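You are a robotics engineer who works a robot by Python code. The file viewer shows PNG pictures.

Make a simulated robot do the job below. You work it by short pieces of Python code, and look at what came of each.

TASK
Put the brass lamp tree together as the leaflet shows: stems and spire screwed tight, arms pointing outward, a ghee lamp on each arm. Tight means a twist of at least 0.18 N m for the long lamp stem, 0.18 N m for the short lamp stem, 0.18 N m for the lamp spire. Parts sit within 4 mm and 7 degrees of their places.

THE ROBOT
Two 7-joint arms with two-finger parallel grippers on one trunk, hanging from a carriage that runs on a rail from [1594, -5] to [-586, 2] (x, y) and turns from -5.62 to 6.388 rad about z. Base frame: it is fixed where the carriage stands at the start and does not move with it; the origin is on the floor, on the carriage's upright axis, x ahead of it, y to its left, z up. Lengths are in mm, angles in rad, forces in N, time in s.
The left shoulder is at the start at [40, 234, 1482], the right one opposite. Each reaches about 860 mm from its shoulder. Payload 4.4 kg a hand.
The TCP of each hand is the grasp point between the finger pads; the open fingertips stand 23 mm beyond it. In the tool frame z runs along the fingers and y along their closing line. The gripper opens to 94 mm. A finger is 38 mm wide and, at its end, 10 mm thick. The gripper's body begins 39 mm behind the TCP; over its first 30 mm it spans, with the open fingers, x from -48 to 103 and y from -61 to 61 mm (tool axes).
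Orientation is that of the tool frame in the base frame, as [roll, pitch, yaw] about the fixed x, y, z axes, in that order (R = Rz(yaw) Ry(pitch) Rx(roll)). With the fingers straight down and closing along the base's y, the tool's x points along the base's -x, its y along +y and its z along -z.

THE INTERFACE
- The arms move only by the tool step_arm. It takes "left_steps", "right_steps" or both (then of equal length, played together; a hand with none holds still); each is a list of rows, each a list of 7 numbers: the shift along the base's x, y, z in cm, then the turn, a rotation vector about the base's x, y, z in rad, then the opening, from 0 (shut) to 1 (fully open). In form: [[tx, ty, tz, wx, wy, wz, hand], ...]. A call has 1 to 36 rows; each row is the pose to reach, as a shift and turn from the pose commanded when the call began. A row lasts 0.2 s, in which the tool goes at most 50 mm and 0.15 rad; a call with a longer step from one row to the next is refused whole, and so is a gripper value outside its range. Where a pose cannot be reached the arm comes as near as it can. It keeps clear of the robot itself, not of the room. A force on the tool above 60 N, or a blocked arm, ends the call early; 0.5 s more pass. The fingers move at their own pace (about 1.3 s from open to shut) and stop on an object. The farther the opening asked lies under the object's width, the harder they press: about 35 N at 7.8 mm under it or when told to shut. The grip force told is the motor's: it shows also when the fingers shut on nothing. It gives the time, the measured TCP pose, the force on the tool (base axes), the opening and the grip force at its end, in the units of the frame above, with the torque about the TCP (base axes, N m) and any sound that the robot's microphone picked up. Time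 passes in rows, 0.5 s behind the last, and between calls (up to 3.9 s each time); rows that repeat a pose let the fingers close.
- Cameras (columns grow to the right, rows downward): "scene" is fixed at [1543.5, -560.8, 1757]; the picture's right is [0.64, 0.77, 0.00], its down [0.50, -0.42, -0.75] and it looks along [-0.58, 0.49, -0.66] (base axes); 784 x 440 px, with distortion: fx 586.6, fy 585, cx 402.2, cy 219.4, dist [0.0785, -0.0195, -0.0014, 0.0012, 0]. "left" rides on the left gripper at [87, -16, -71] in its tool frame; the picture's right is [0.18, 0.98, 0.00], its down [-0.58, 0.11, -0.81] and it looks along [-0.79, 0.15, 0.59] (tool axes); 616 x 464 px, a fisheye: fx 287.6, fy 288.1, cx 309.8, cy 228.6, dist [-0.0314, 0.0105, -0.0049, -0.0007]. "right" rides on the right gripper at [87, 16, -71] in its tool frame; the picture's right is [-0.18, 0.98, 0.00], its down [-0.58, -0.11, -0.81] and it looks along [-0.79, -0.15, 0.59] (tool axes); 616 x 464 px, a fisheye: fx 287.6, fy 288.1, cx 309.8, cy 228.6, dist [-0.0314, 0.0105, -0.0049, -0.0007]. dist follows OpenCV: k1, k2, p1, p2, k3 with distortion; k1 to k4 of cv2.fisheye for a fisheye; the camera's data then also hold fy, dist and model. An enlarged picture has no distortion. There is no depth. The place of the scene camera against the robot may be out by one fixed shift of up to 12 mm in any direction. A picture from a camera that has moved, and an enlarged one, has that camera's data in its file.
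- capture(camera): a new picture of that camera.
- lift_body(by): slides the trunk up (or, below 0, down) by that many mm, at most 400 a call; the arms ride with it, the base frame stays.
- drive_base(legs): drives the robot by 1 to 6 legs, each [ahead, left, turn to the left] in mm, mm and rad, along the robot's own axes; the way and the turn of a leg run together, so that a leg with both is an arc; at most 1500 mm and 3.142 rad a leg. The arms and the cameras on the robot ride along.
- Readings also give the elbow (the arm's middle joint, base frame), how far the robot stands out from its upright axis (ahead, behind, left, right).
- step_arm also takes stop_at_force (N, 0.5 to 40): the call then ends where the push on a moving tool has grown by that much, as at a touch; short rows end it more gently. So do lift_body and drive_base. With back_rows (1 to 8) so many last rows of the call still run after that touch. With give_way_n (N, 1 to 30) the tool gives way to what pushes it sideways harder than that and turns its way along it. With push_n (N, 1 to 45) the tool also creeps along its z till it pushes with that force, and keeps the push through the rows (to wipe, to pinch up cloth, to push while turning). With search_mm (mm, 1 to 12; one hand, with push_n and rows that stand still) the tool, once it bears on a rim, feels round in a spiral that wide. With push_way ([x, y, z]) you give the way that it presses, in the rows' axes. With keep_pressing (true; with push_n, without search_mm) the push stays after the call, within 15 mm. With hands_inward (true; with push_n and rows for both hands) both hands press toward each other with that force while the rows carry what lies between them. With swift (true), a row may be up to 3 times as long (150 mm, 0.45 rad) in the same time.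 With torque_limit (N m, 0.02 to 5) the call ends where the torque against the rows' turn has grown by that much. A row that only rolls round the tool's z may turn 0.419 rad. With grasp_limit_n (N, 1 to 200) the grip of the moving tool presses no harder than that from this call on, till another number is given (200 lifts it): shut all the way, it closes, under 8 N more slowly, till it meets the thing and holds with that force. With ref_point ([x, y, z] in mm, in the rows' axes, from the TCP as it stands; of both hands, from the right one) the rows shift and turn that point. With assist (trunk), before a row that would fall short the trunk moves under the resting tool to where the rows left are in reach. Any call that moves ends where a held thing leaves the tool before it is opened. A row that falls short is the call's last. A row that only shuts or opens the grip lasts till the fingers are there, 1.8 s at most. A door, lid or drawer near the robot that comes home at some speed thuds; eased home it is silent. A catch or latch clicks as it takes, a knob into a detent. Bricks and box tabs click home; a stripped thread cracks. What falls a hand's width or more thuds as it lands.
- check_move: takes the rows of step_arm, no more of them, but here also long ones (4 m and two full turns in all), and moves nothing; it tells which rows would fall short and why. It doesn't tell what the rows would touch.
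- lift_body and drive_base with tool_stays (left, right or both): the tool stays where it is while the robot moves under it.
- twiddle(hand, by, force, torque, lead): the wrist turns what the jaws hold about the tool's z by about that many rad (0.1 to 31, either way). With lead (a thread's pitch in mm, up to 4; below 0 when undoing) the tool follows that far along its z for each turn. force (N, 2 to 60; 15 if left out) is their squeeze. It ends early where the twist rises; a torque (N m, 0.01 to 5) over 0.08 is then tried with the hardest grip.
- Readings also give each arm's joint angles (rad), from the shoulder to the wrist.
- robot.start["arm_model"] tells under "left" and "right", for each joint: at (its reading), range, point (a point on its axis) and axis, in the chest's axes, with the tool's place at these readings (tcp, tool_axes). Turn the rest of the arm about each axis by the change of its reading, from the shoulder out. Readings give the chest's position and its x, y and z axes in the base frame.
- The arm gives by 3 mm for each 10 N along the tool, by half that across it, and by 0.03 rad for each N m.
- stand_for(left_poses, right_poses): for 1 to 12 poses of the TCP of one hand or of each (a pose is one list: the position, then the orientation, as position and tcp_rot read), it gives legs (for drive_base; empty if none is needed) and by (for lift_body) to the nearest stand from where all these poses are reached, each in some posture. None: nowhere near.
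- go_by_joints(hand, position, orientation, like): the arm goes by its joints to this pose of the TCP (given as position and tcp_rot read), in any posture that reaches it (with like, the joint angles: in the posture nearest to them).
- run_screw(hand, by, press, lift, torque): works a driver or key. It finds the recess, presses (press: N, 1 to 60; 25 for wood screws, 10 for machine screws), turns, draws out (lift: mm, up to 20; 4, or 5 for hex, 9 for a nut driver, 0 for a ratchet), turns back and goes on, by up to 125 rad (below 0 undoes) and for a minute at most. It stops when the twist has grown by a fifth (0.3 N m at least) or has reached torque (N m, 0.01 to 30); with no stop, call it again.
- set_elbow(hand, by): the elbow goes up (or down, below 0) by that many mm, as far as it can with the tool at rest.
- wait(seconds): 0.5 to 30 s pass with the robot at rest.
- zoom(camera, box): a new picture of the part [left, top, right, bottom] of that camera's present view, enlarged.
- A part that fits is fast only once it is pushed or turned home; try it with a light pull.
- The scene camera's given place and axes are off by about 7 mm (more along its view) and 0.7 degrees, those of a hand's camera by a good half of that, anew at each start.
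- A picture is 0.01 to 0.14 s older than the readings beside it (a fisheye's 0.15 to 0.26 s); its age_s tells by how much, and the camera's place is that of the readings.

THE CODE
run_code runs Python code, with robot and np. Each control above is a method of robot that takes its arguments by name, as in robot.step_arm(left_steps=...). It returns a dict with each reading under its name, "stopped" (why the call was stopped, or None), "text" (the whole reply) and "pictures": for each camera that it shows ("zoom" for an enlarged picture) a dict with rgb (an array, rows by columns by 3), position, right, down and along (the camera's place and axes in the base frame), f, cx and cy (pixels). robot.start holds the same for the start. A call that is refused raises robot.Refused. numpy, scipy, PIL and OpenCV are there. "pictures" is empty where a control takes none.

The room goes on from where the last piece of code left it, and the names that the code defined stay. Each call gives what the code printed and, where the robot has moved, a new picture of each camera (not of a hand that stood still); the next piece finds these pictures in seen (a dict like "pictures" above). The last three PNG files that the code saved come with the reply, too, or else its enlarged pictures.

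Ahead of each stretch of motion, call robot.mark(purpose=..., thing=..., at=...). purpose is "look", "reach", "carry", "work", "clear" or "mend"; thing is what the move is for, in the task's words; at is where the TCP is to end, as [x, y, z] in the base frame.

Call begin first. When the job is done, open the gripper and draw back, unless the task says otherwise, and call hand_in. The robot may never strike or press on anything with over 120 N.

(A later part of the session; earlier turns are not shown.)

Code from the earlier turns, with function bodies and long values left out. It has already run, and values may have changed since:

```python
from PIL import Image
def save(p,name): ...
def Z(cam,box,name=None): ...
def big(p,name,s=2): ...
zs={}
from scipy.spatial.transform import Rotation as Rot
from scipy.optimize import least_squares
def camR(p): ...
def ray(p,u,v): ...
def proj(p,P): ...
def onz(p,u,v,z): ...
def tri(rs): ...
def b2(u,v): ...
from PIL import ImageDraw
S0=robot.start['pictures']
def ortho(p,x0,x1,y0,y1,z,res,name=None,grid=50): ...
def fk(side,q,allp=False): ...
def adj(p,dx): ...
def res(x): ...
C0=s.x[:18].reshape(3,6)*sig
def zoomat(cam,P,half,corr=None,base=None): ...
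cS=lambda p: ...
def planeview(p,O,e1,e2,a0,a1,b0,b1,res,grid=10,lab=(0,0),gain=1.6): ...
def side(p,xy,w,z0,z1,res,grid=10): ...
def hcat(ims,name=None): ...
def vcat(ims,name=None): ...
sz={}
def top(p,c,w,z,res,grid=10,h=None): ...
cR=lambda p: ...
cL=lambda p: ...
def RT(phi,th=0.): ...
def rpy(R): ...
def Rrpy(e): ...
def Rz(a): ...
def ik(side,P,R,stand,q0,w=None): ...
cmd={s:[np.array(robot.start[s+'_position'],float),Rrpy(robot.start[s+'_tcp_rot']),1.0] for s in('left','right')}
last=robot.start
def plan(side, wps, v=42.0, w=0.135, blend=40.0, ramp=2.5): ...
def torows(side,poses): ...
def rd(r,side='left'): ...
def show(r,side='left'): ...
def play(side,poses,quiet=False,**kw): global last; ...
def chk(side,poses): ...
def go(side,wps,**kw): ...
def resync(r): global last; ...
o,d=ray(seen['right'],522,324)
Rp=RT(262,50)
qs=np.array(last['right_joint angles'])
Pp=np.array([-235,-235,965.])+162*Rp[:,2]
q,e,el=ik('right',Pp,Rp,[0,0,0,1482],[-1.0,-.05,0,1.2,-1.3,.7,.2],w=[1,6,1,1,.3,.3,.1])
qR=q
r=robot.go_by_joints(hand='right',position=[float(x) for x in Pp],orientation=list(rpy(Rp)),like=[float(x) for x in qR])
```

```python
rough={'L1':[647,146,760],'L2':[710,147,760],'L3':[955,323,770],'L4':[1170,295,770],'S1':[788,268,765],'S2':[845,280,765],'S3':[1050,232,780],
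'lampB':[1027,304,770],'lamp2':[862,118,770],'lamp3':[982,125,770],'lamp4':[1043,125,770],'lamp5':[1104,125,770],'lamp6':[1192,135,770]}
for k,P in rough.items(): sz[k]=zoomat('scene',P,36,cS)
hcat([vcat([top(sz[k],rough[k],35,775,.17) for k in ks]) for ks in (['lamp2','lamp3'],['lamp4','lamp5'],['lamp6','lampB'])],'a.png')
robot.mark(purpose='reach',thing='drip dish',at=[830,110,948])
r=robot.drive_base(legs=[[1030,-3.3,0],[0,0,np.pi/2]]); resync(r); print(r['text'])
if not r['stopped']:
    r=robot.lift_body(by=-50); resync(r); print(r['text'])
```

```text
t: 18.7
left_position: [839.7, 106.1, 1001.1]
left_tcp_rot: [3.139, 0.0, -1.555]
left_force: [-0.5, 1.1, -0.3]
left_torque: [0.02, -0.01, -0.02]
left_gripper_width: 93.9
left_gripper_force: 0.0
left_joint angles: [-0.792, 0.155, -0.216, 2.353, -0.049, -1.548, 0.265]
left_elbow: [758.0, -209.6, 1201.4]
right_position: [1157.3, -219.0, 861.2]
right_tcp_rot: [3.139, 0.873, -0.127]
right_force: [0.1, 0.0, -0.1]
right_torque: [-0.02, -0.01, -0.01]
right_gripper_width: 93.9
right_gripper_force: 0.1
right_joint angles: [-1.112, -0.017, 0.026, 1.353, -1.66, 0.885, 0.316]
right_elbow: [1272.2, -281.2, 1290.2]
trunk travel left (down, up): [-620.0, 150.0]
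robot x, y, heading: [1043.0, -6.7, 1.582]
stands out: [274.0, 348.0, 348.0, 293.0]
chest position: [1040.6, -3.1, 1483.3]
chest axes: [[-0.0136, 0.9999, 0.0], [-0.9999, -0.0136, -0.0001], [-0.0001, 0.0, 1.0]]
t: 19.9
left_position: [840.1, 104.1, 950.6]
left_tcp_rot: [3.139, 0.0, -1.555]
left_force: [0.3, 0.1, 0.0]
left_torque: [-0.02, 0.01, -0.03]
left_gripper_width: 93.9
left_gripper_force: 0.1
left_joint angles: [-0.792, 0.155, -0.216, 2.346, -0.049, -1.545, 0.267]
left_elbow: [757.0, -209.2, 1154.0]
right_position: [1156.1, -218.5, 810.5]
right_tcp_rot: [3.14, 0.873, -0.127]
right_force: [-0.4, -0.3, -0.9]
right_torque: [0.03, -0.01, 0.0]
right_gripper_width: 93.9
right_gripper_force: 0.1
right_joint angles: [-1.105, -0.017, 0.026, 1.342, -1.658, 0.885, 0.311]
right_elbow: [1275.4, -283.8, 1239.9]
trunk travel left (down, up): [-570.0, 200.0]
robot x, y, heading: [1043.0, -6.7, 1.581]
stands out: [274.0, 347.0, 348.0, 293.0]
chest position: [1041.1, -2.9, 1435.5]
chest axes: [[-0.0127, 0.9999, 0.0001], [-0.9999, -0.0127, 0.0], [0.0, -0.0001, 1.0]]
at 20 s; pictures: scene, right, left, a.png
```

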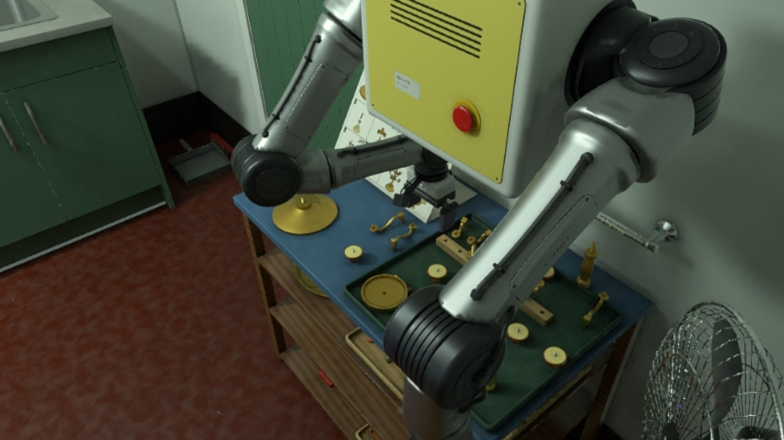

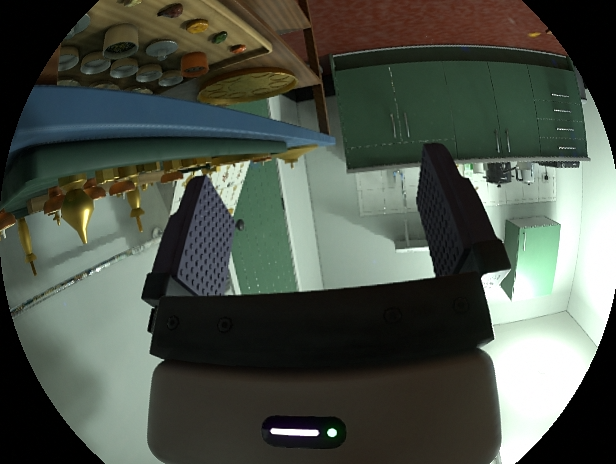

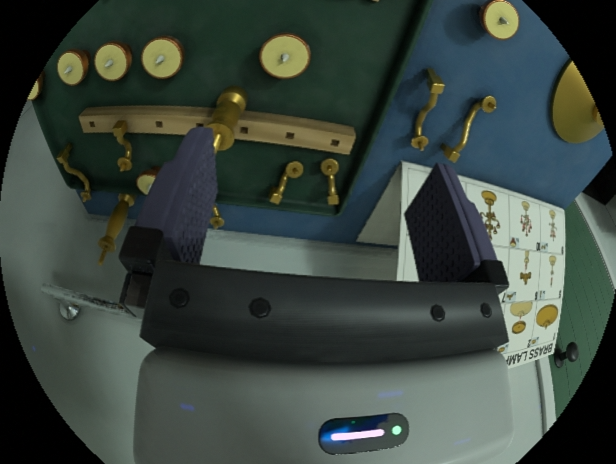

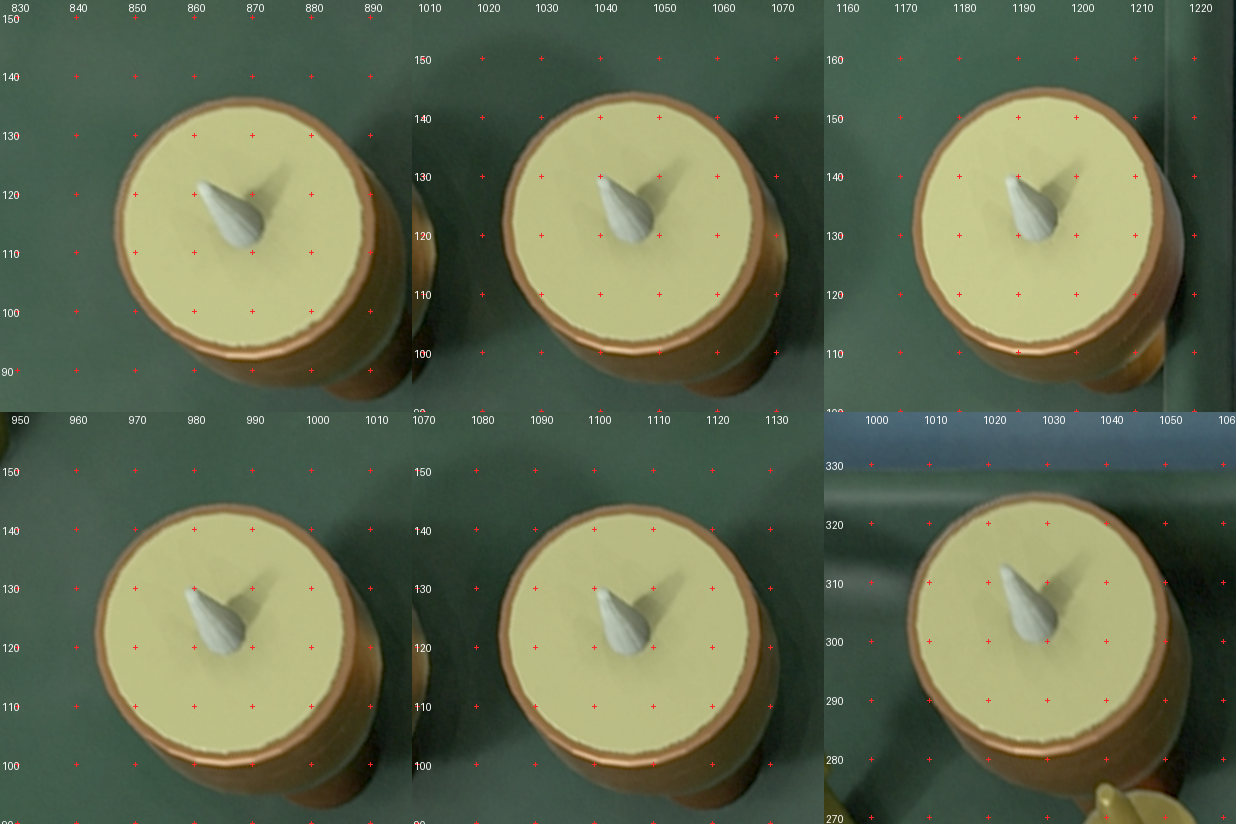

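```python
o,d=ray(cS(S0['scene']),505,197); print('trunk corner',o+d*(-90-o[1])/d[1])
def unit(v): v=np.array(v,float); return v/np.linalg.norm(v)
# nominal mount of the left camera in the tool frame
Ms=[camR(p)@rd(r)[1] for p,r in((S0['left'],robot.start),(seen['left'],last))]
al=unit([-0.7913,0.1484,0.5932]); ri=unit([0.1843,0.9829,0]); dn=unit(np.cross(al,ri)); ri=np.cross(dn,al)
HE0=(np.array([87.,-16.3,-71.]),np.array([ri,dn,al])); print(HE0[1].round(4),Ms[1].round(4))
def incam(p,pos,M):
    q=dict(p); q['position']=np.array(pos); q['right'],q['down'],q['along']=M; return q
fL=Z('left',[115,115,265,285]); fR=Z('left',[385,150,525,300]); fB=Z('left',[120,240,520,370])
tl=lambda p: incam(p,*HE0)
a=planeview(tl(fL),[0,-46.95,0],[1,0,0],[0,0,-1],-30,30,-30,40,.085,5,gain=2.2); b=planeview(tl(fR),[0,46.95,0],[1,0,0],[0,0,-1],-30,30,-30,40,.085,5,gain=2.2)
hcat([a,b],'a.png')
def gam(p,g=2.0,s=1):
    im=Image.fromarray((255*(p['rgb']/255.)**(1/g)).astype(np.uint8)); return im.resize((im.width*s,im.height*s),Image.LANCZOS) if s!=1 else im
hcat([gam(fL),gam(fR)],'b.png')
```

```text
trunk corner [1188.55  -90.   1294.93]
[[ 0.18  0.98 -0.  ]
 [-0.58  0.11 -0.81]
 [-0.79  0.15  0.59]] [[ 0.18  0.98  0.  ]
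 [-0.58  0.11 -0.81]
 [-0.79  0.15  0.59]]
at 20 s; pictures: a.png, b.png
```

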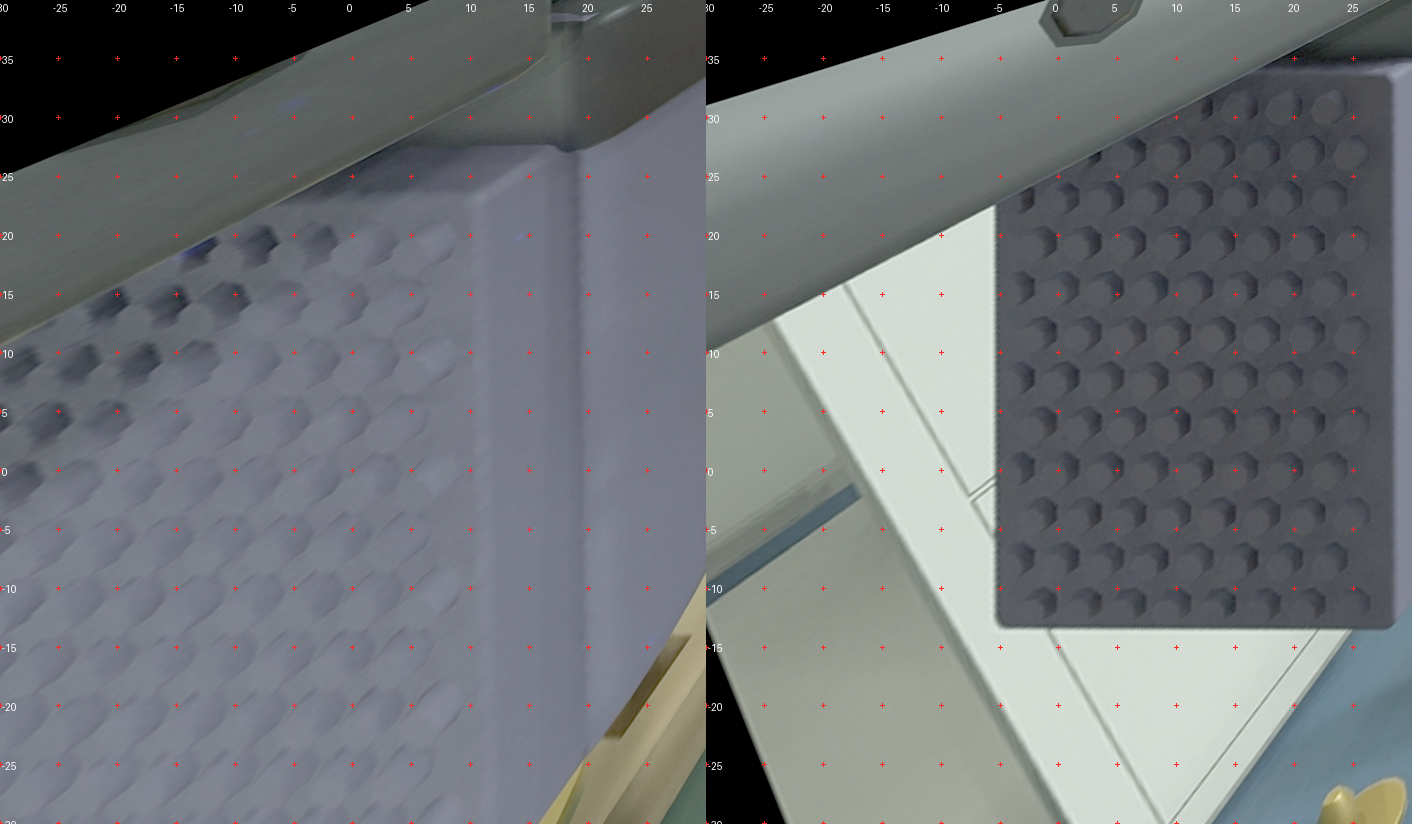

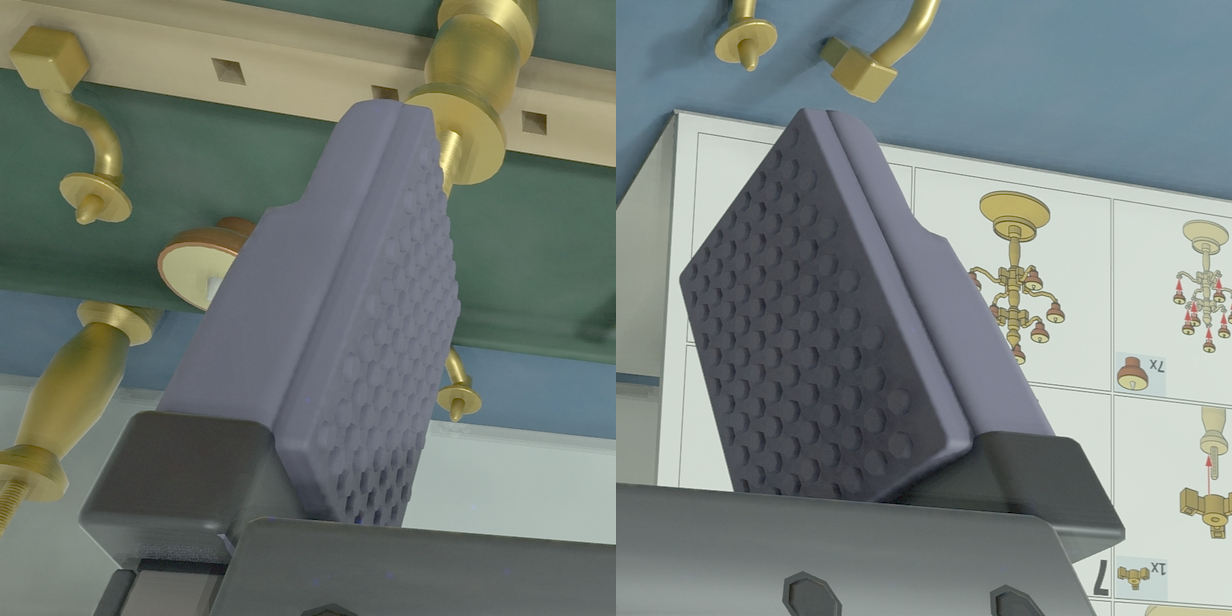

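```python
from scipy.ndimage import map_coordinates, gaussian_filter1d
def edges(p,pts,nrm,srch,pol=0,ch=None,step=None,sig=None):
    # offsets along nrm of the strongest edge; pol=+1: brighter outside, -1: brighter inside
    uv0=proj(p,pts); sc=np.median(np.linalg.norm(proj(p,pts+nrm)-uv0,axis=1)); step=step or min(.4/sc,srch/8)
    t=np.arange(-srch,srch+1e-9,step); uv=proj(p,pts[:,None,:]+t[None,:,None]*nrm[:,None,:])
    H,W=p['rgb'].shape[:2]; ok=(uv[...,0].min(1)>1)&(uv[...,0].max(1)<W-2)&(uv[...,1].min(1)>1)&(uv[...,1].max(1)<H-2)
    im=p['rgb'].astype(float); chs=[im@np.array(ch,float)] if ch is not None else [im[...,i] for i in range(3)]
    gs=[gaussian_filter1d(map_coordinates(c,[uv[...,1],uv[...,0]],order=1,mode='nearest'),sig or 2.0,axis=1,order=1,mode='nearest') for c in chs]
    g=np.sqrt(sum(x*x for x in gs)) if pol==0 else pol*sum(gs)
    i=g.argmax(1); ok&=(i>0)&(i<len(t)-1); i=np.clip(i,1,len(t)-2); k=np.arange(len(i))
    a,b,c=g[k,i-1],g[k,i],g[k,i+1]; d=np.clip(.5*(a-c)/(a-2*b+c-1e-9),-1,1)
    return t[i]+d*step,b,ok&(b>0)
def rfit(A,y,ok,s0=.15,prior=None):
    A=A[ok]; y=y[ok]; n=A.shape[1]
    if len(y)<n+3: return np.zeros(n),0,9
    rng=np.random.default_rng(0); best=None; Pm=np.diag(prior) if prior is not None else np.eye(n)*1e-6
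    for _ in range(150):
        j=rng.choice(len(y),n+1,replace=False); x=np.linalg.solve(A[j].T@A[j]+Pm,A[j].T@y[j]); sc=np.exp(-((A@x-y)/s0)**2/2).sum()
        if best is None or sc>best[0]: best=(sc,x)
    x=best[1]
    for _ in range(8):
        w=np.exp(-((A@x-y)/(1.5*s0))**2/2); x=np.linalg.solve((A*w[:,None]).T@A+Pm,(A*w[:,None]).T@y)
    e=A@x-y; inl=abs(e)<2*s0
    return x,inl.sum()/len(ok),float(np.sqrt(np.mean(e[inl]**2))) if inl.any() else 9
def fitcirc(p,c,r,srch=3,pol=0,ch=None,arc=(0,360),n=90,s0=.2,fixr=False,e1=(1,0,0),e2=(0,1,0)):
    c=np.array(c,float); a=np.radians(np.linspace(*arc,n,endpoint=False)); e1=np.array(e1,float); e2=np.array(e2,float)
    N=np.cos(a)[:,None]*e1+np.sin(a)[:,None]*e2
    for s in (srch,max(srch/3,.7),.7):
        t,g,ok=edges(p,c+r*N,N,s,pol,ch); ok&=g>.2*np.percentile(g,75)
        x,fr,rms=rfit(np.c_[np.cos(a),np.sin(a),np.ones(n)],t,ok,max(s0,s/8),prior=[1e-6,1e-6,1e3 if fixr else 1e-3]); c=c+x[0]*e1+x[1]*e2; r+=x[2]
    return c,r,fr,rms
def sqpts(c,h,ang,n=8,m=.7):
    t=np.linspace(-m,m,n)*h; P=[];N=[]
    for k in range(4):
        a=ang+k*np.pi/2; nn=np.array([np.cos(a),np.sin(a),0]); tt=np.array([-np.sin(a),np.cos(a),0])
        P+=[np.array(c)+h*nn+x*tt for x in t]; N+=[nn]*n
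    return np.array(P),np.array(N)
def fitsq(p,c,h,ang,srch=2,pol=0,ch=None,s0=.15):
    c=np.array(c,float)
    for s in (srch,max(srch/2,.7),.7):
        P,N=sqpts(c,h,ang); t,g,ok=edges(p,P,N,s,pol,ch)
        x,fr,rms=rfit(np.c_[N[:,0],N[:,1],np.ones(len(N))],t,ok,max(s0,s/8),prior=[1e-6,1e-6,.3]); c=c+[x[0],x[1],0]; h+=x[2]
    return c,h,fr,rms
# landmarks: kind, centre, size
LM={'h%d'%(i+1):['sq',np.array([800+50.1*i,208,765.5]),4.4] for i in (0,1,2,3,4,6)}
for k,c in {'lamp1':[685.2,8.8,769.8],'lamp2':[868.4,114.5,775],'lamp3':[985,122.5,775],'lamp4':[1045.3,122.3,775],'lamp5':[1106,122.3,775],'lamp6':[1193.5,133,775],'lampB':[1027.7,303.4,775]}.items(): LM[k]=['ghee',np.array(c,float),20.3]
LM['boss']=['circ',np.array([460.4,13.9,782.]),20]; LM['brim']=['circ',np.array([460.4,13.9,747.]),85]
LM['dhole']=['hole',np.array([831.2,-13.5,759.]),4.3]; LM['hub4']=['hole',np.array([954.7,6.8,763.7]),4.3]; LM['hub3']=['hole',np.array([1065.3,6.8,763.7]),4.3]
LM['sstop']=['circ',np.array([915.6,179.6,820.]),15]; LM['lstop']=['circ',np.array([1095.9,363.3,844.]),15]
def fitlm(p,k,srch=3,c=None):
    kind,c0,s=LM[k]; c=c0 if c is None else c
    if kind=='sq': return fitsq(p,c,s,0,srch,pol=1)
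    if kind=='ghee': return fitcirc(p,c,s,srch,pol=-1,ch=[-.3,1,0])
    if kind=='hole': return fitcirc(p,c,s,min(srch,2.5),pol=1,n=40)
    return fitcirc(p,c,s,srch)
def draw(p,curves,s=2,g=1.5):
    im=gam(p,g,s); d=ImageDraw.Draw(im)
    for cv in curves:
        for u,v in (proj(p,np.atleast_2d(cv))+.5)*s-.5: d.ellipse([u-1,v-1,u+1,v+1],fill=(255,0,0))
    return im
def circ(c,r,n=48,e1=(1,0,0),e2=(0,1,0)):
    a=np.linspace(0,2*np.pi,n,endpoint=False); return np.array(c)+r*(np.cos(a)[:,None]*np.array(e1)+np.sin(a)[:,None]*np.array(e2))
def thumb(p,k,c,s,px=200):
    w=s*1.25+2; im=top(p,c,w,c[2],2*w/px,0); d=ImageDraw.Draw(im)
    pts=sqpts(c,s,0,4)[0] if LM.get(k,[''])[0]=='sq' else circ(c,s,24)
    for q in pts: u,v=(q[0]-c[0]+w)/(2*w)*px,(w-q[1]+c[1])/(2*w)*px; d.ellipse([u-1,v-1,u+1,v+1],fill=(255,0,0))
    d.text((2,2),k,fill=(255,255,255)); return im
def sheet(ims,name,n=7): return vcat([hcat(ims[i:i+n]) for i in range(0,len(ims),n)],name)
OBS=[]; VIEWS=[]   # obs: (view, landmark, unit direction in camera axes, sigma rad)
def addobs(vi,k,p,c,sig): OBS.append((vi,k,unit(camR(p)@(c-p['position'])),sig))
VIEWS.append(dict(kind='scene'))
src={'h1':zs['B'],'h2':zs['B'],'h4':zs['B'],'h5':zs['C'],'h7':zs['C']}; src={k:cS(v) for k,v in src.items()}
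src.update({'lamp1':sz['l1'],'boss':sz['base'],'brim':sz['base'],'dhole':sz['dish'],'hub4':sz['h4'],'hub3':sz['h3'],'sstop':sz['ss'],'lstop':sz['ls']}); src.update({k:sz[k] for k in sz if k.startswith('lamp')})
ims=[]
for k,p in src.items():
    c,s,fr,rms=fitlm(p,k,2); print(k,c,round(s,2),round(fr,2),round(rms,2)); ims.append(thumb(p,k,c,s)); addobs(0,k,p,c,1e-4)
sheet(ims,'a.png')
```

```text
h1 [799.52 208.06 765.5 ] 4.26 1.0 0.03
h2 [849.78 207.92 765.5 ] 4.26 1.0 0.05
h4 [950.34 207.79 765.5 ] 4.26 1.0 0.03
h5 [1000.42  207.78  765.5 ] 4.23 1.0 0.04
h7 [1101.02  207.65  765.5 ] 4.25 1.0 0.04
lamp1 [685.08   8.54 769.8 ] 20.24 1.0 0.1
boss [459.78  13.95 782.  ] 20.06 0.94 0.15
brim [458.94  14.35 747.  ] 85.44 0.84 0.12
dhole [831.05 -13.3  759.  ] 4.27 1.0 0.06
hub4 [954.71   6.72 763.7 ] 4.28 1.0 0.05
hub3 [1065.28    6.67  763.7 ] 4.29 1.0 0.05
sstop [915.19 179.73 820.  ] 15.09 0.9 0.08
lstop [1095.87  363.67  844.  ] 15.04 0.88 0.08
lampB [1027.99  303.45  775.  ] 20.26 1.0 0.1
lamp2 [868.2  114.57 775.  ] 20.23 1.0 0.09
lamp3 [984.94 122.5  775.  ] 20.24 1.0 0.09
lamp4 [1045.32  122.43  775.  ] 20.24 1.0 0.07
lamp5 [1105.69  122.39  775.  ] 20.24 1.0 0.07
lamp6 [1191.82  133.24  775.  ] 20.93 0.62 0.22
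at 20 s; pictures: a.png
```

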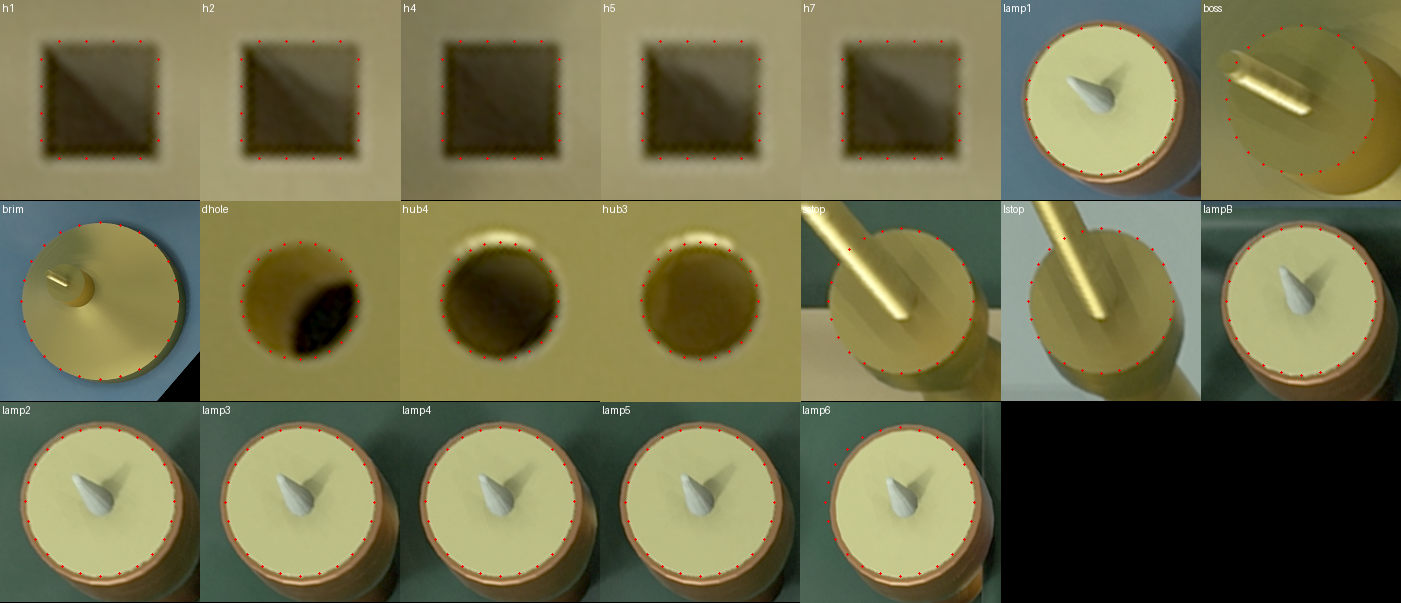

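```python
LM['lamp6'][1]=np.array([1194.3,133.3,775.])
def fitlm(p,k,srch=3,c=None):
    kind,c0,s=LM[k]; c=c0 if c is None else c
    if kind=='sq': return fitsq(p,c,4.25,0,srch,pol=1)
    if kind=='ghee': return fitcirc(p,c,20.2,srch,pol=-1,ch=[-.6,1,0],fixr=True)
    if kind=='hole': return fitcirc(p,c,s,min(srch,2.5),pol=1,n=40)
    return fitcirc(p,c,s,srch)
OBS[:]=[o for o in OBS if o[1]!='lamp6']; c,s,fr,rms=fitlm(sz['lamp6'],'lamp6',2); print(c,fr,rms); addobs(0,'lamp6',sz['lamp6'],c,1e-4)
HE=[np.array([84.,-20.5,-70.]),HE0[1].copy()]
def toolpose(r,p):
    P1,R1=rd(r); R2=camR(p).T@HE0[1]; R2=Rot.from_matrix(R2).as_matrix(); P2=p['position']-R2@HE0[0]
    return (P1+P2)/2,Rot.from_matrix(np.array([R1,R2])).mean().as_matrix(),P1,P2
def campose(P,R): return P+R@HE[0],HE[1]@R.T
def newview(r,p):
    P,R,P1,P2=toolpose(r,p); VIEWS.append(dict(kind='left',P0=P,R0=R,P=P,R=R,P1=P1,P2=P2,Pc=cmd['left'][0].copy(),Rc=cmd['left'][1].copy(),base=p)); return len(VIEWS)-1
def cV(vi): return lambda p: incam(p,*campose(VIEWS[vi]['P'],VIEWS[vi]['R']))
def zl(vi,P,size):
    b=cV(vi)(VIEWS[vi]['base']); d=np.linalg.norm(np.array(P)-b['position']); half=max(40,size/d*287*1.25)
    u,v=proj(b,P)
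    if not(0<u<616 and 0<v<464): return None
    box=[max(0,u-half),max(0,v-half),min(616,u+half),min(464,v+half)]
    return cV(vi)(Z('left',[int(round(x)) for x in box]))
def observe(vi,keys,srch=3,pics=None,name='a.png',minfr=.6):
    ims=[]
    for k in keys:
        p=zl(vi,LM[k][1],LM[k][2]+5) if pics is None else cV(vi)(pics[k])
        if p is None: print(k,'out of view'); continue
        c,s,fr,rms=fitlm(p,k,srch); good=fr>=minfr and abs(s/LM[k][2]-1)<.08
        print(k,c-LM[k][1],round(s,2),round(fr,2),round(rms,2),'' if good else 'REJECT'); ims.append(thumb(p,k,c,s))
        OBS[:]=[o for o in OBS if not(o[0]==vi and o[1]==k)]
        if good: addobs(vi,k,p,c,.08/np.linalg.norm(c-p['position'])+1.5e-4)
    if name and ims: sheet(ims,name)
v1=newview(robot.start,S0['left']); VIEWS[v1]['Pc']=None
v2=newview(last,seen['left']); VIEWS[v2]['Pc']=None
observe(v1,['h1','h2','h3','h4','h5','h7','lampB','sstop','lamp1','boss','brim'],4,pics={**{k:zs['H'] for k in ['h1','h2','h3','h4','h5','h7','lampB','sstop']},**{k:zs['G'] for k in ['lamp1','boss','brim']}})
observe(v2,['h1','h2','h3','h5','h7','lamp1','lamp2','lamp3','lamp4','lamp5'],4,name='b.png')
```

```text
[1192.67  133.1   775.  ] 0.5555555555555556 0.2444009870458773
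h1 [-3.59 -3.25  0.  ] 4.25 1.0 0.09 
h2 [-3.99 -3.12  0.  ] 4.24 1.0 0.13 
h3 [-4.5  -2.91  0.  ] 4.24 1.0 0.13 
h4 [ 0.07 -0.26  0.  ] 2.81 0.69 0.14 REJECT
h5 [ 1.77 -1.67  0.  ] 5.28 0.44 0.12 REJECT
h7 [ 1.19 -0.58  0.  ] 6.27 0.53 0.11 REJECT
lampB [-7.29 -2.91  0.  ] 20.19 1.0 0.14 
sstop [-2.81 -3.17  0.  ] 14.98 0.91 0.14 
lamp1 [-1.5 -2.7  0. ] 20.19 0.98 0.19 
boss [-0.17 -4.44  0.  ] 20.13 0.94 0.15 
brim [-0.07 -5.23  0.  ] 85.55 0.78 0.15 
h1 [0.16 0.94 0.  ] 3.72 0.78 0.12 REJECT
h2 [3.84 1.8  0.  ] 4.41 0.62 0.13 
h3 [3.16 2.01 0.  ] 4.43 0.75 0.14 
h5 [-1.89  2.64  0.  ] 4.39 0.78 0.11 
h7 [-0.21  0.78  0.  ] 6.97 0.59 0.11 REJECT
lamp1 [-0.83 -6.62  0.  ] 20.18 1.0 0.18 
lamp2 [-2.38 -6.46  0.  ] 20.18 1.0 0.11 
lamp3 [-2.67 -5.92  0.  ] 20.19 1.0 0.07 
lamp4 [-2.6  -5.53  0.  ] 20.19 1.0 0.11 
lamp5 [-2.83 -5.26  0.  ] 20.19 1.0 0.13
at 20 s; pictures: a.png, b.png
```

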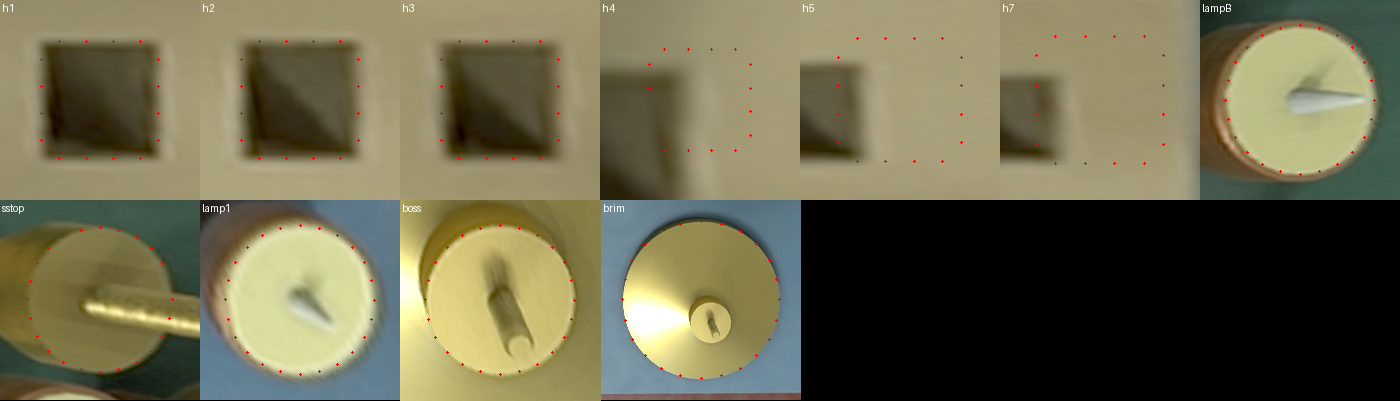

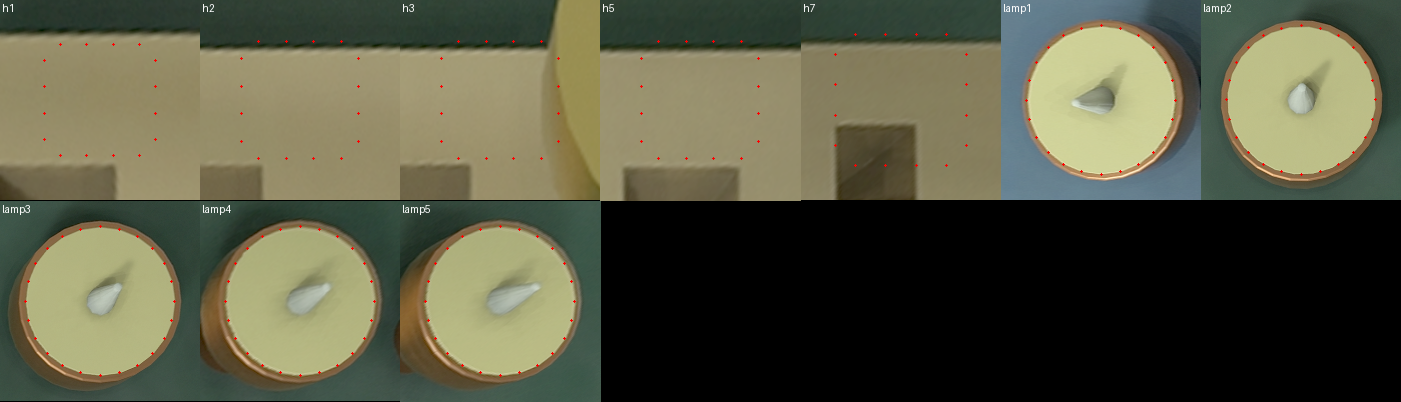

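```python
OBS[:]=[o for o in OBS if not(o[0]==v2 and o[1][0]=='h') and o[1]!='lamp6']
HEprior=[np.array([83.,-21.3,-69.5]),np.array([2.,1.,2.])]
SC=np.array(C0[0]); FIXV=set()
def cS(p): return adj(p,SC)
def BA(verbose=True):
    global SC
    keys=sorted({o[1] for o in OBS}); ki={k:i for i,k in enumerate(keys)}; lv=[i for i,v in enumerate(VIEWS) if v['kind']=='left' and any(o[0]==i for o in OBS)]; vi={v:i for i,v in enumerate(lv)}
    ov=np.array([vi.get(o[0],-1) for o in OBS]); ok=np.array([ki[o[1]] for o in OBS]); od=np.array([o[2] for o in OBS]); osg=np.array([o[3] for o in OBS])
    e1=np.cross(od,[0,1,.01]); e1/=np.linalg.norm(e1,axis=1)[:,None]; e2=np.cross(od,e1)
    L0=np.array([LM[k][1] for k in keys]); Pv=np.array([VIEWS[i]['P0'] for i in lv]); Rv=np.array([VIEWS[i]['R0'] for i in lv]); nv=len(lv)
    Ms=Rot.from_matrix(camR(S0['scene'])).as_matrix()
    def un(x):
        sc=x[:6]*[1,1,1,1e-3,1e-3,1e-3]; hp=x[6:9]; hM=HE0[1]@Rot.from_rotvec(x[9:12]*1e-3).as_matrix().T
        dv=x[12:12+6*nv].reshape(nv,6); P=Pv+dv[:,:3]; R=Rot.from_rotvec(dv[:,3:]*1e-3).as_matrix()@Rv
        return sc,hp,hM,dv,P,R,x[12+6*nv:].reshape(-1,3)
    def f(x):
        sc,hp,hM,dv,P,R,L=un(x)
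        C=np.r_[P+R@hp,[S0['scene']['position']+sc[:3]]]; M=np.r_[hM@R.transpose(0,2,1),[Ms@Rot.from_rotvec(sc[3:]).as_matrix().T]]
        d=np.einsum('nij,nj->ni',M[ov],L[ok]-C[ov]); d/=np.linalg.norm(d,axis=1)[:,None]
        ex=[]
        return np.r_[(d*e1).sum(1)/osg,(d*e2).sum(1)/osg,x[:3]/8,x[3:6]/10,(hp-HEprior[0])/HEprior[1],x[9:12]/7,(dv/[.55,.55,.45,1.,1.,1.2]).ravel(),((L-L0)/20).ravel()]
    x0=np.r_[SC*[1,1,1,1e3,1e3,1e3],HE[0],1e3*Rot.from_matrix(HE[1].T@HE0[1]).as_rotvec(),np.zeros(6*nv),L0.ravel()]
    s=least_squares(f,x0,loss='soft_l1',f_scale=2.)
    sc,hp,hM,dv,P,R,L=un(s.x); SC=sc; HE[0]=hp; HE[1]=hM
    for i in lv: VIEWS[i]['P']=P[vi[i]]; VIEWS[i]['R']=R[vi[i]]
    for k in keys: LM[k][1]=L[ki[k]]
    if verbose:
        sd=np.sqrt(np.diag(np.linalg.inv(s.jac.T@s.jac))); n=len(OBS); e=np.hypot(s.fun[:n],s.fun[n:2*n])
        print('scene',s.x[:6],'HE',hp,'+-',sd[6:9],'rot',s.x[9:12],'+-',sd[9:12],'rms',np.sqrt(np.mean(e**2)).round(2),'worst',[(OBS[i][0],OBS[i][1],round(e[i],1)) for i in np.argsort(-e)[:4]])
        for i in lv[-6:]:
            v=VIEWS[i]; print(' view',i,v['P'],'-reading',v['P']-v['P1'],'-cam',v['P']-v['P2'],'-cmd',None if v['Pc'] is None else v['P']-v['Pc'],'rot',dv[vi[i],3:])
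BA()
observe(v1,['h4','h5','h7'],2,pics={k:zs['H'] for k in ['h4','h5','h7']})
observe(v2,['h1','h2','h3','h5','h7','lamp1','lamp2','lamp3','lamp4','lamp5'],2,name='b.png')
BA()
for k in LM: print(k,LM[k][1])
```

```text
scene [-0.58  2.29 -4.83 -4.51  7.35 -4.88] HE [ 83.23 -21.75 -69.89] +- [1.56 0.93 1.85] rot [-2.72 -2.62  4.04] +- [2.16 2.2  2.74] rms 0.1 worst [(0, 'lamp2', np.float64(0.2)), (2, 'lamp2', np.float64(0.2)), (0, 'lamp1', np.float64(0.2)), (1, 'h2', np.float64(0.2))]
 view 1 [ 432.88  299.16 1088.55] -reading [0.88 0.16 0.45] -cam [-1.06 -0.2  -0.53] -cmd None rot [ 0.07 -0.02 -0.05]
 view 2 [840.4  104.19 951.1 ] -reading [0.3  0.09 0.5 ] -cam [-0.07  0.06 -0.38] -cmd None rot [ 0.03  0.01 -0.01]
h4 [ 0.28 -1.62  0.  ] 4.27 0.62 0.11 
h5 [-2.27 -1.72  0.  ] 4.3 0.5 0.09 REJECT
h7 [-1.48 -2.03  0.  ] 4.11 0.59 0.09 REJECT
h1 [-0.68  0.06  0.  ] 4.32 1.0 0.03 
h2 [-0.63  0.12  0.  ] 4.31 1.0 0.03 
h3 [-0.88  0.4   0.  ] 4.34 1.0 0.04 
h5 [ 1.72 -0.03  0.  ] 4.34 1.0 0.02 
h7 [-0.29 -0.08  0.  ] 4.39 0.78 0.12 
lamp1 [-0.01  0.    0.  ] 20.18 1.0 0.1 
lamp2 [-0.05 -0.    0.  ] 20.18 1.0 0.08 
lamp3 [0.03 0.01 0.  ] 20.19 1.0 0.07 
lamp4 [-0.01  0.01  0.  ] 20.2 1.0 0.09 
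lamp5 [-0.03  0.05  0.  ] 20.2 1.0 0.09 
scene [ 0.98  1.04 -7.29 -3.5   9.24 -4.73] HE [ 83.73 -21.68 -69.94] +- [1.5  0.91 1.83] rot [-2.32 -2.16  4.84] +- [1.63 1.92 2.69] rms 0.81 worst [(1, 'h4', np.float64(4.0)), (0, 'h4', np.float64(2.3)), (1, 'lampB', np.float64(0.6)), (1, 'sstop', np.float64(0.6))]
 view 1 [ 432.89  299.15 1088.52] -reading [0.89 0.15 0.42] -cam [-1.06 -0.21 -0.55] -cmd None rot [ 0.03 -0.04  0.73]
 view 2 [840.37 104.14 951.13] -reading [0.27 0.04 0.53] -cam [-0.1   0.02 -0.35] -cmd None rot [ 0.01  0.04 -0.84]
h1 [798.23 202.31 765.15]
h2 [848.32 202.19 765.07]
h3 [898.54 202.21 764.9 ]
h4 [947.63 202.57 763.72]
h5 [998.68 201.45 765.54]
h7 [1097.89  202.69  763.5 ]
lamp1 [684.11   3.96 769.21]
lamp2 [867.09 108.94 774.99]
lamp3 [983.42 116.64 775.11]
lamp4 [1043.56  116.43  775.19]
lamp5 [1103.67  116.28  775.27]
lamp6 [1194.3  133.3  775. ]
lampB [1025.57  297.39  774.01]
boss [459.96   9.09 782.14]
brim [459.89   9.   748.12]
dhole [829.37 -17.64 758.07]
hub4 [952.53   2.36 762.48]
hub3 [1062.71    2.28  762.4 ]
sstop [914.3  173.36 820.2 ]
lstop [1092.55  358.73  841.06]
at 20 s; pictures: a.png, b.png
```

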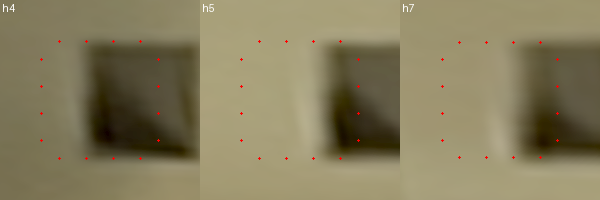

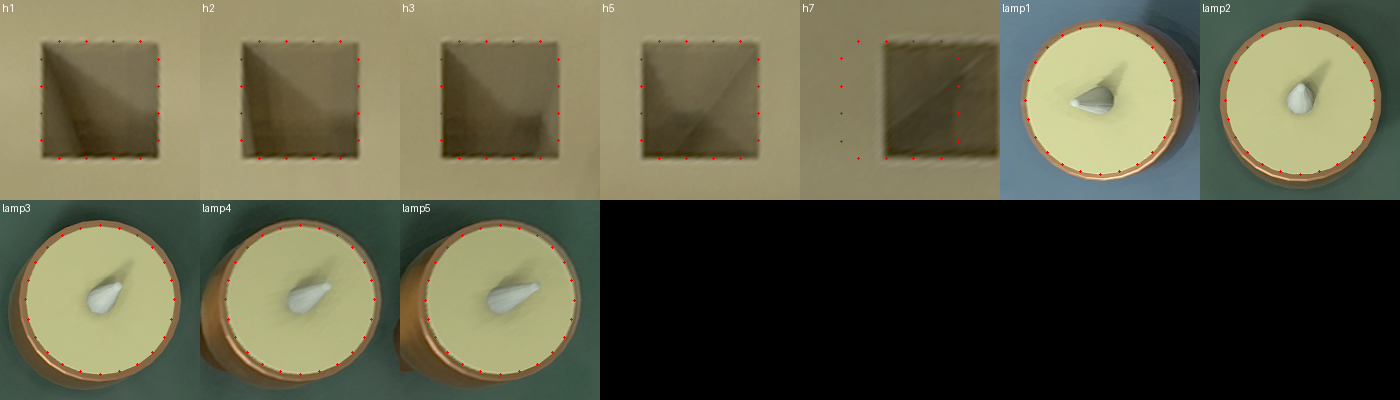

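```python
import inspect
ZN={**{'h%d'%i:765.2 for i in range(1,8)},**{k:775. for k in('lamp2','lamp3','lamp4','lamp5','lampB','lamp6')},'lamp1':769.3,'boss':782.,'brim':748.,'dhole':759.,'hub4':763.5,'hub3':763.5,'sstop':820.2,'lstop':844.3}
GR=[['h1','h2','h3','h4','h5','h7'],['lamp2','lamp3','lamp4','lamp5','lampB'],['hub4','hub3']]
def BA(verbose=True):
    global SC
    keys=sorted({o[1] for o in OBS}); ki={k:i for i,k in enumerate(keys)}; lv=[i for i,v in enumerate(VIEWS) if v['kind']=='left' and any(o[0]==i for o in OBS)]; vi={v:i for i,v in enumerate(lv)}
    ov=np.array([vi.get(o[0],-1) for o in OBS]); ok=np.array([ki[o[1]] for o in OBS]); od=np.array([o[2] for o in OBS]); osg=np.array([o[3] for o in OBS])
    e1=np.cross(od,[0,1,.01]); e1/=np.linalg.norm(e1,axis=1)[:,None]; e2=np.cross(od,e1)
    L0=np.array([LM[k][1] for k in keys]); Pv=np.array([VIEWS[i]['P0'] for i in lv]); Rv=np.array([VIEWS[i]['R0'] for i in lv]); nv=len(lv)
    zn=np.array([ZN.get(k,LM[k][1][2]) for k in keys]); gp=np.array([(ki[a],ki[b]) for g in GR for a,b in zip(g,g[1:]) if a in ki and b in ki])
    Ms=Rot.from_matrix(camR(S0['scene'])).as_matrix()
    def un(x):
        sc=x[:6]*[1,1,1,1e-3,1e-3,1e-3]; hp=x[6:9]; hM=HE0[1]@Rot.from_rotvec(x[9:12]*1e-3).as_matrix().T
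        dv=x[12:12+6*nv].reshape(nv,6); P=Pv+dv[:,:3]; R=Rot.from_rotvec(dv[:,3:]*1e-3).as_matrix()@Rv
        return sc,hp,hM,dv,P,R,x[12+6*nv:].reshape(-1,3)
    def f(x):
        sc,hp,hM,dv,P,R,L=un(x)
        C=np.r_[P+R@hp,[S0['scene']['position']+sc[:3]]]; M=np.r_[hM@R.transpose(0,2,1),[Ms@Rot.from_rotvec(sc[3:]).as_matrix().T]]
        d=np.einsum('nij,nj->ni',M[ov],L[ok]-C[ov]); d/=np.linalg.norm(d,axis=1)[:,None]
        return np.r_[(d*e1).sum(1)/osg,(d*e2).sum(1)/osg,x[:3]/8,x[3:6]/10,(hp-HEprior[0])/HEprior[1],x[9:12]/7,(dv/[.55,.55,.45,1.,1.,1.2]).ravel(),((L-L0)/200).ravel(),(L[:,2]-zn)/5,(L[gp[:,0],2]-L[gp[:,1],2])/.05]
    x0=np.r_[SC*[1,1,1,1e3,1e3,1e3],HE[0],1e3*Rot.from_matrix(HE[1].T@HE0[1]).as_rotvec(),np.zeros(6*nv),L0.ravel()]
    s=least_squares(f,x0,loss='soft_l1',f_scale=2.)
    sc,hp,hM,dv,P,R,L=un(s.x); SC=sc; HE[0]=hp; HE[1]=hM
    for i in lv: VIEWS[i]['P']=P[vi[i]]; VIEWS[i]['R']=R[vi[i]]
    for k in keys: LM[k][1]=L[ki[k]]
    if verbose:
        sd=np.sqrt(np.diag(np.linalg.inv(s.jac.T@s.jac))); n=len(OBS); e=np.hypot(s.fun[:n],s.fun[n:2*n])
        print('scene',s.x[:6],'HE',hp,'+-',sd[6:9],'rot',s.x[9:12],'+-',sd[9:12],'rms',np.sqrt(np.mean(e**2)).round(2),'worst',[(OBS[i][0],OBS[i][1],float(round(e[i],1))) for i in np.argsort(-e)[:4]])
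        for i in lv[-int(verbose)*4:]:
            v=VIEWS[i]; print(' view',i,v['P'],'-reading',v['P']-v['P1'],'-cam',v['P']-v['P2'],'-cmd',None if v['Pc'] is None else v['P']-v['Pc'],'rot',dv[vi[i],3:])
OBS[:]=[o for o in OBS if not((o[0]==v1 and o[1]=='h4') or (o[0]==v2 and o[1]=='h7'))]
BA(0)
observe(v1,['h4','h5','h7'],2,pics={k:zs['H'] for k in ['h4','h5','h7']},minfr=.9,name=None)
observe(v2,['h7'],2,minfr=.9,name=None)
BA()
for k in LM: print(k,LM[k][1])
```

```text
h4 [-0.19 -0.04  0.  ] 4.24 1.0 0.12 
h5 [-0.06 -0.03  0.  ] 4.22 0.97 0.14 
h7 [-0.45 -0.23  0.  ] 4.17 0.97 0.13 
h7 [ 0.07 -0.18  0.  ] 4.3 1.0 0.04 
scene [ 0.26 -2.08 -9.74 -0.4   9.34 -5.3 ] HE [ 84.09 -21.87 -69.57] +- [1.34 0.93 1.25] rot [-3.8  -4.04  5.55] +- [1.12 1.18 2.72] rms 0.29 worst [(1, 'lamp1', 0.7), (1, 'h7', 0.6), (0, 'h7', 0.5), (2, 'h2', 0.4)]
 view 1 [ 432.85  299.14 1088.46] -reading [0.85 0.14 0.36] -cam [-1.1  -0.22 -0.61] -cmd None rot [ 0.07  0.01 -0.05]
 view 2 [840.41 104.16 951.16] -reading [0.31 0.06 0.56] -cam [-0.06  0.04 -0.31] -cmd None rot [ 0.11  0.05 -0.04]
h1 [798.24 202.21 765.64]
h2 [848.31 202.01 765.64]
h3 [898.35 201.86 765.64]
h4 [948.52 201.66 765.64]
h5 [998.44 201.5  765.64]
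h7 [1098.54  201.14  765.64]
lamp1 [683.99   4.08 769.05]
lamp2 [866.99 108.98 775.08]
lamp3 [983.19 116.68 775.08]
lamp4 [1043.26  116.47  775.07]
lamp5 [1103.31  116.35  775.07]
lamp6 [1194.3  133.3  775. ]
lampB [1025.69  296.85  775.07]
boss [459.75   9.49 781.75]
brim [459.74   9.48 747.79]
dhole [830.06 -18.18 759.  ]
hub4 [953.06   1.68 763.5 ]
hub3 [1063.1     1.47  763.5 ]
sstop [914.35 172.95 820.71]
lstop [1093.69  355.82  844.3 ]
at 20 s; pictures: 091_zoom.png
```

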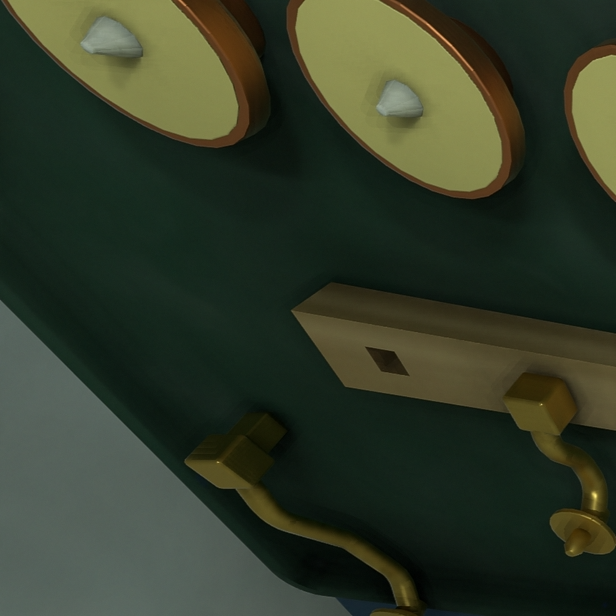

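```python
PICS={}
def keep(vi,k,P,size): 
    p=zl(vi,P,size)
    if p is not None: PICS.setdefault(k,[]).append((vi,p))
    return p
for k in('L1','L2','S1','S2','S3','L4','L3'): keep(v2,k,np.array(rough[k])+[-1,-6,0],55)
cmd['left'][0]=VIEWS[v2]['P'].copy(); cmd['left'][1]=VIEWS[v2]['R'].copy()
D=LM['dhole'][1]
robot.mark(purpose='reach',thing='drip dish',at=[830,-18,783])
r=go('left',[dict(P=[D[0],D[1],870],R=RT(-110),g=.64),dict(P=[D[0],D[1],825],v=25)],blend=40)
v3=newview(r,r['pictures']['left'])
```

```text
t 22.1 stopped None | left [828.1 -17.1 823.8] meas-cmd [-1.96  1.08 -1.2 ] rot mrad [1.22 3.38 3.86] 
  F [-0.4, 0.3, 0.3] T [-0.02, 0.0, 0.0] w 60.7 gf 0.0 q [-0.929, 0.298, -0.332, 1.927, -0.12, -0.972, 0.143] el [709.3, -237.7, 1196.3]
   {"left joints allow a turn about the tool's z of": [5.061, -1.222]}
Traceback (most recent call last):
  File "code25", line 12, in <module>
    v3=newview(r,r['pictures']['left'])
                 ~~~~~~~~~~~~~^^^^^^^^
KeyError: 'left'
at 22 s; pictures: scene, left, 096_zoom.png, 097_zoom.png, 098_zoom.png
```

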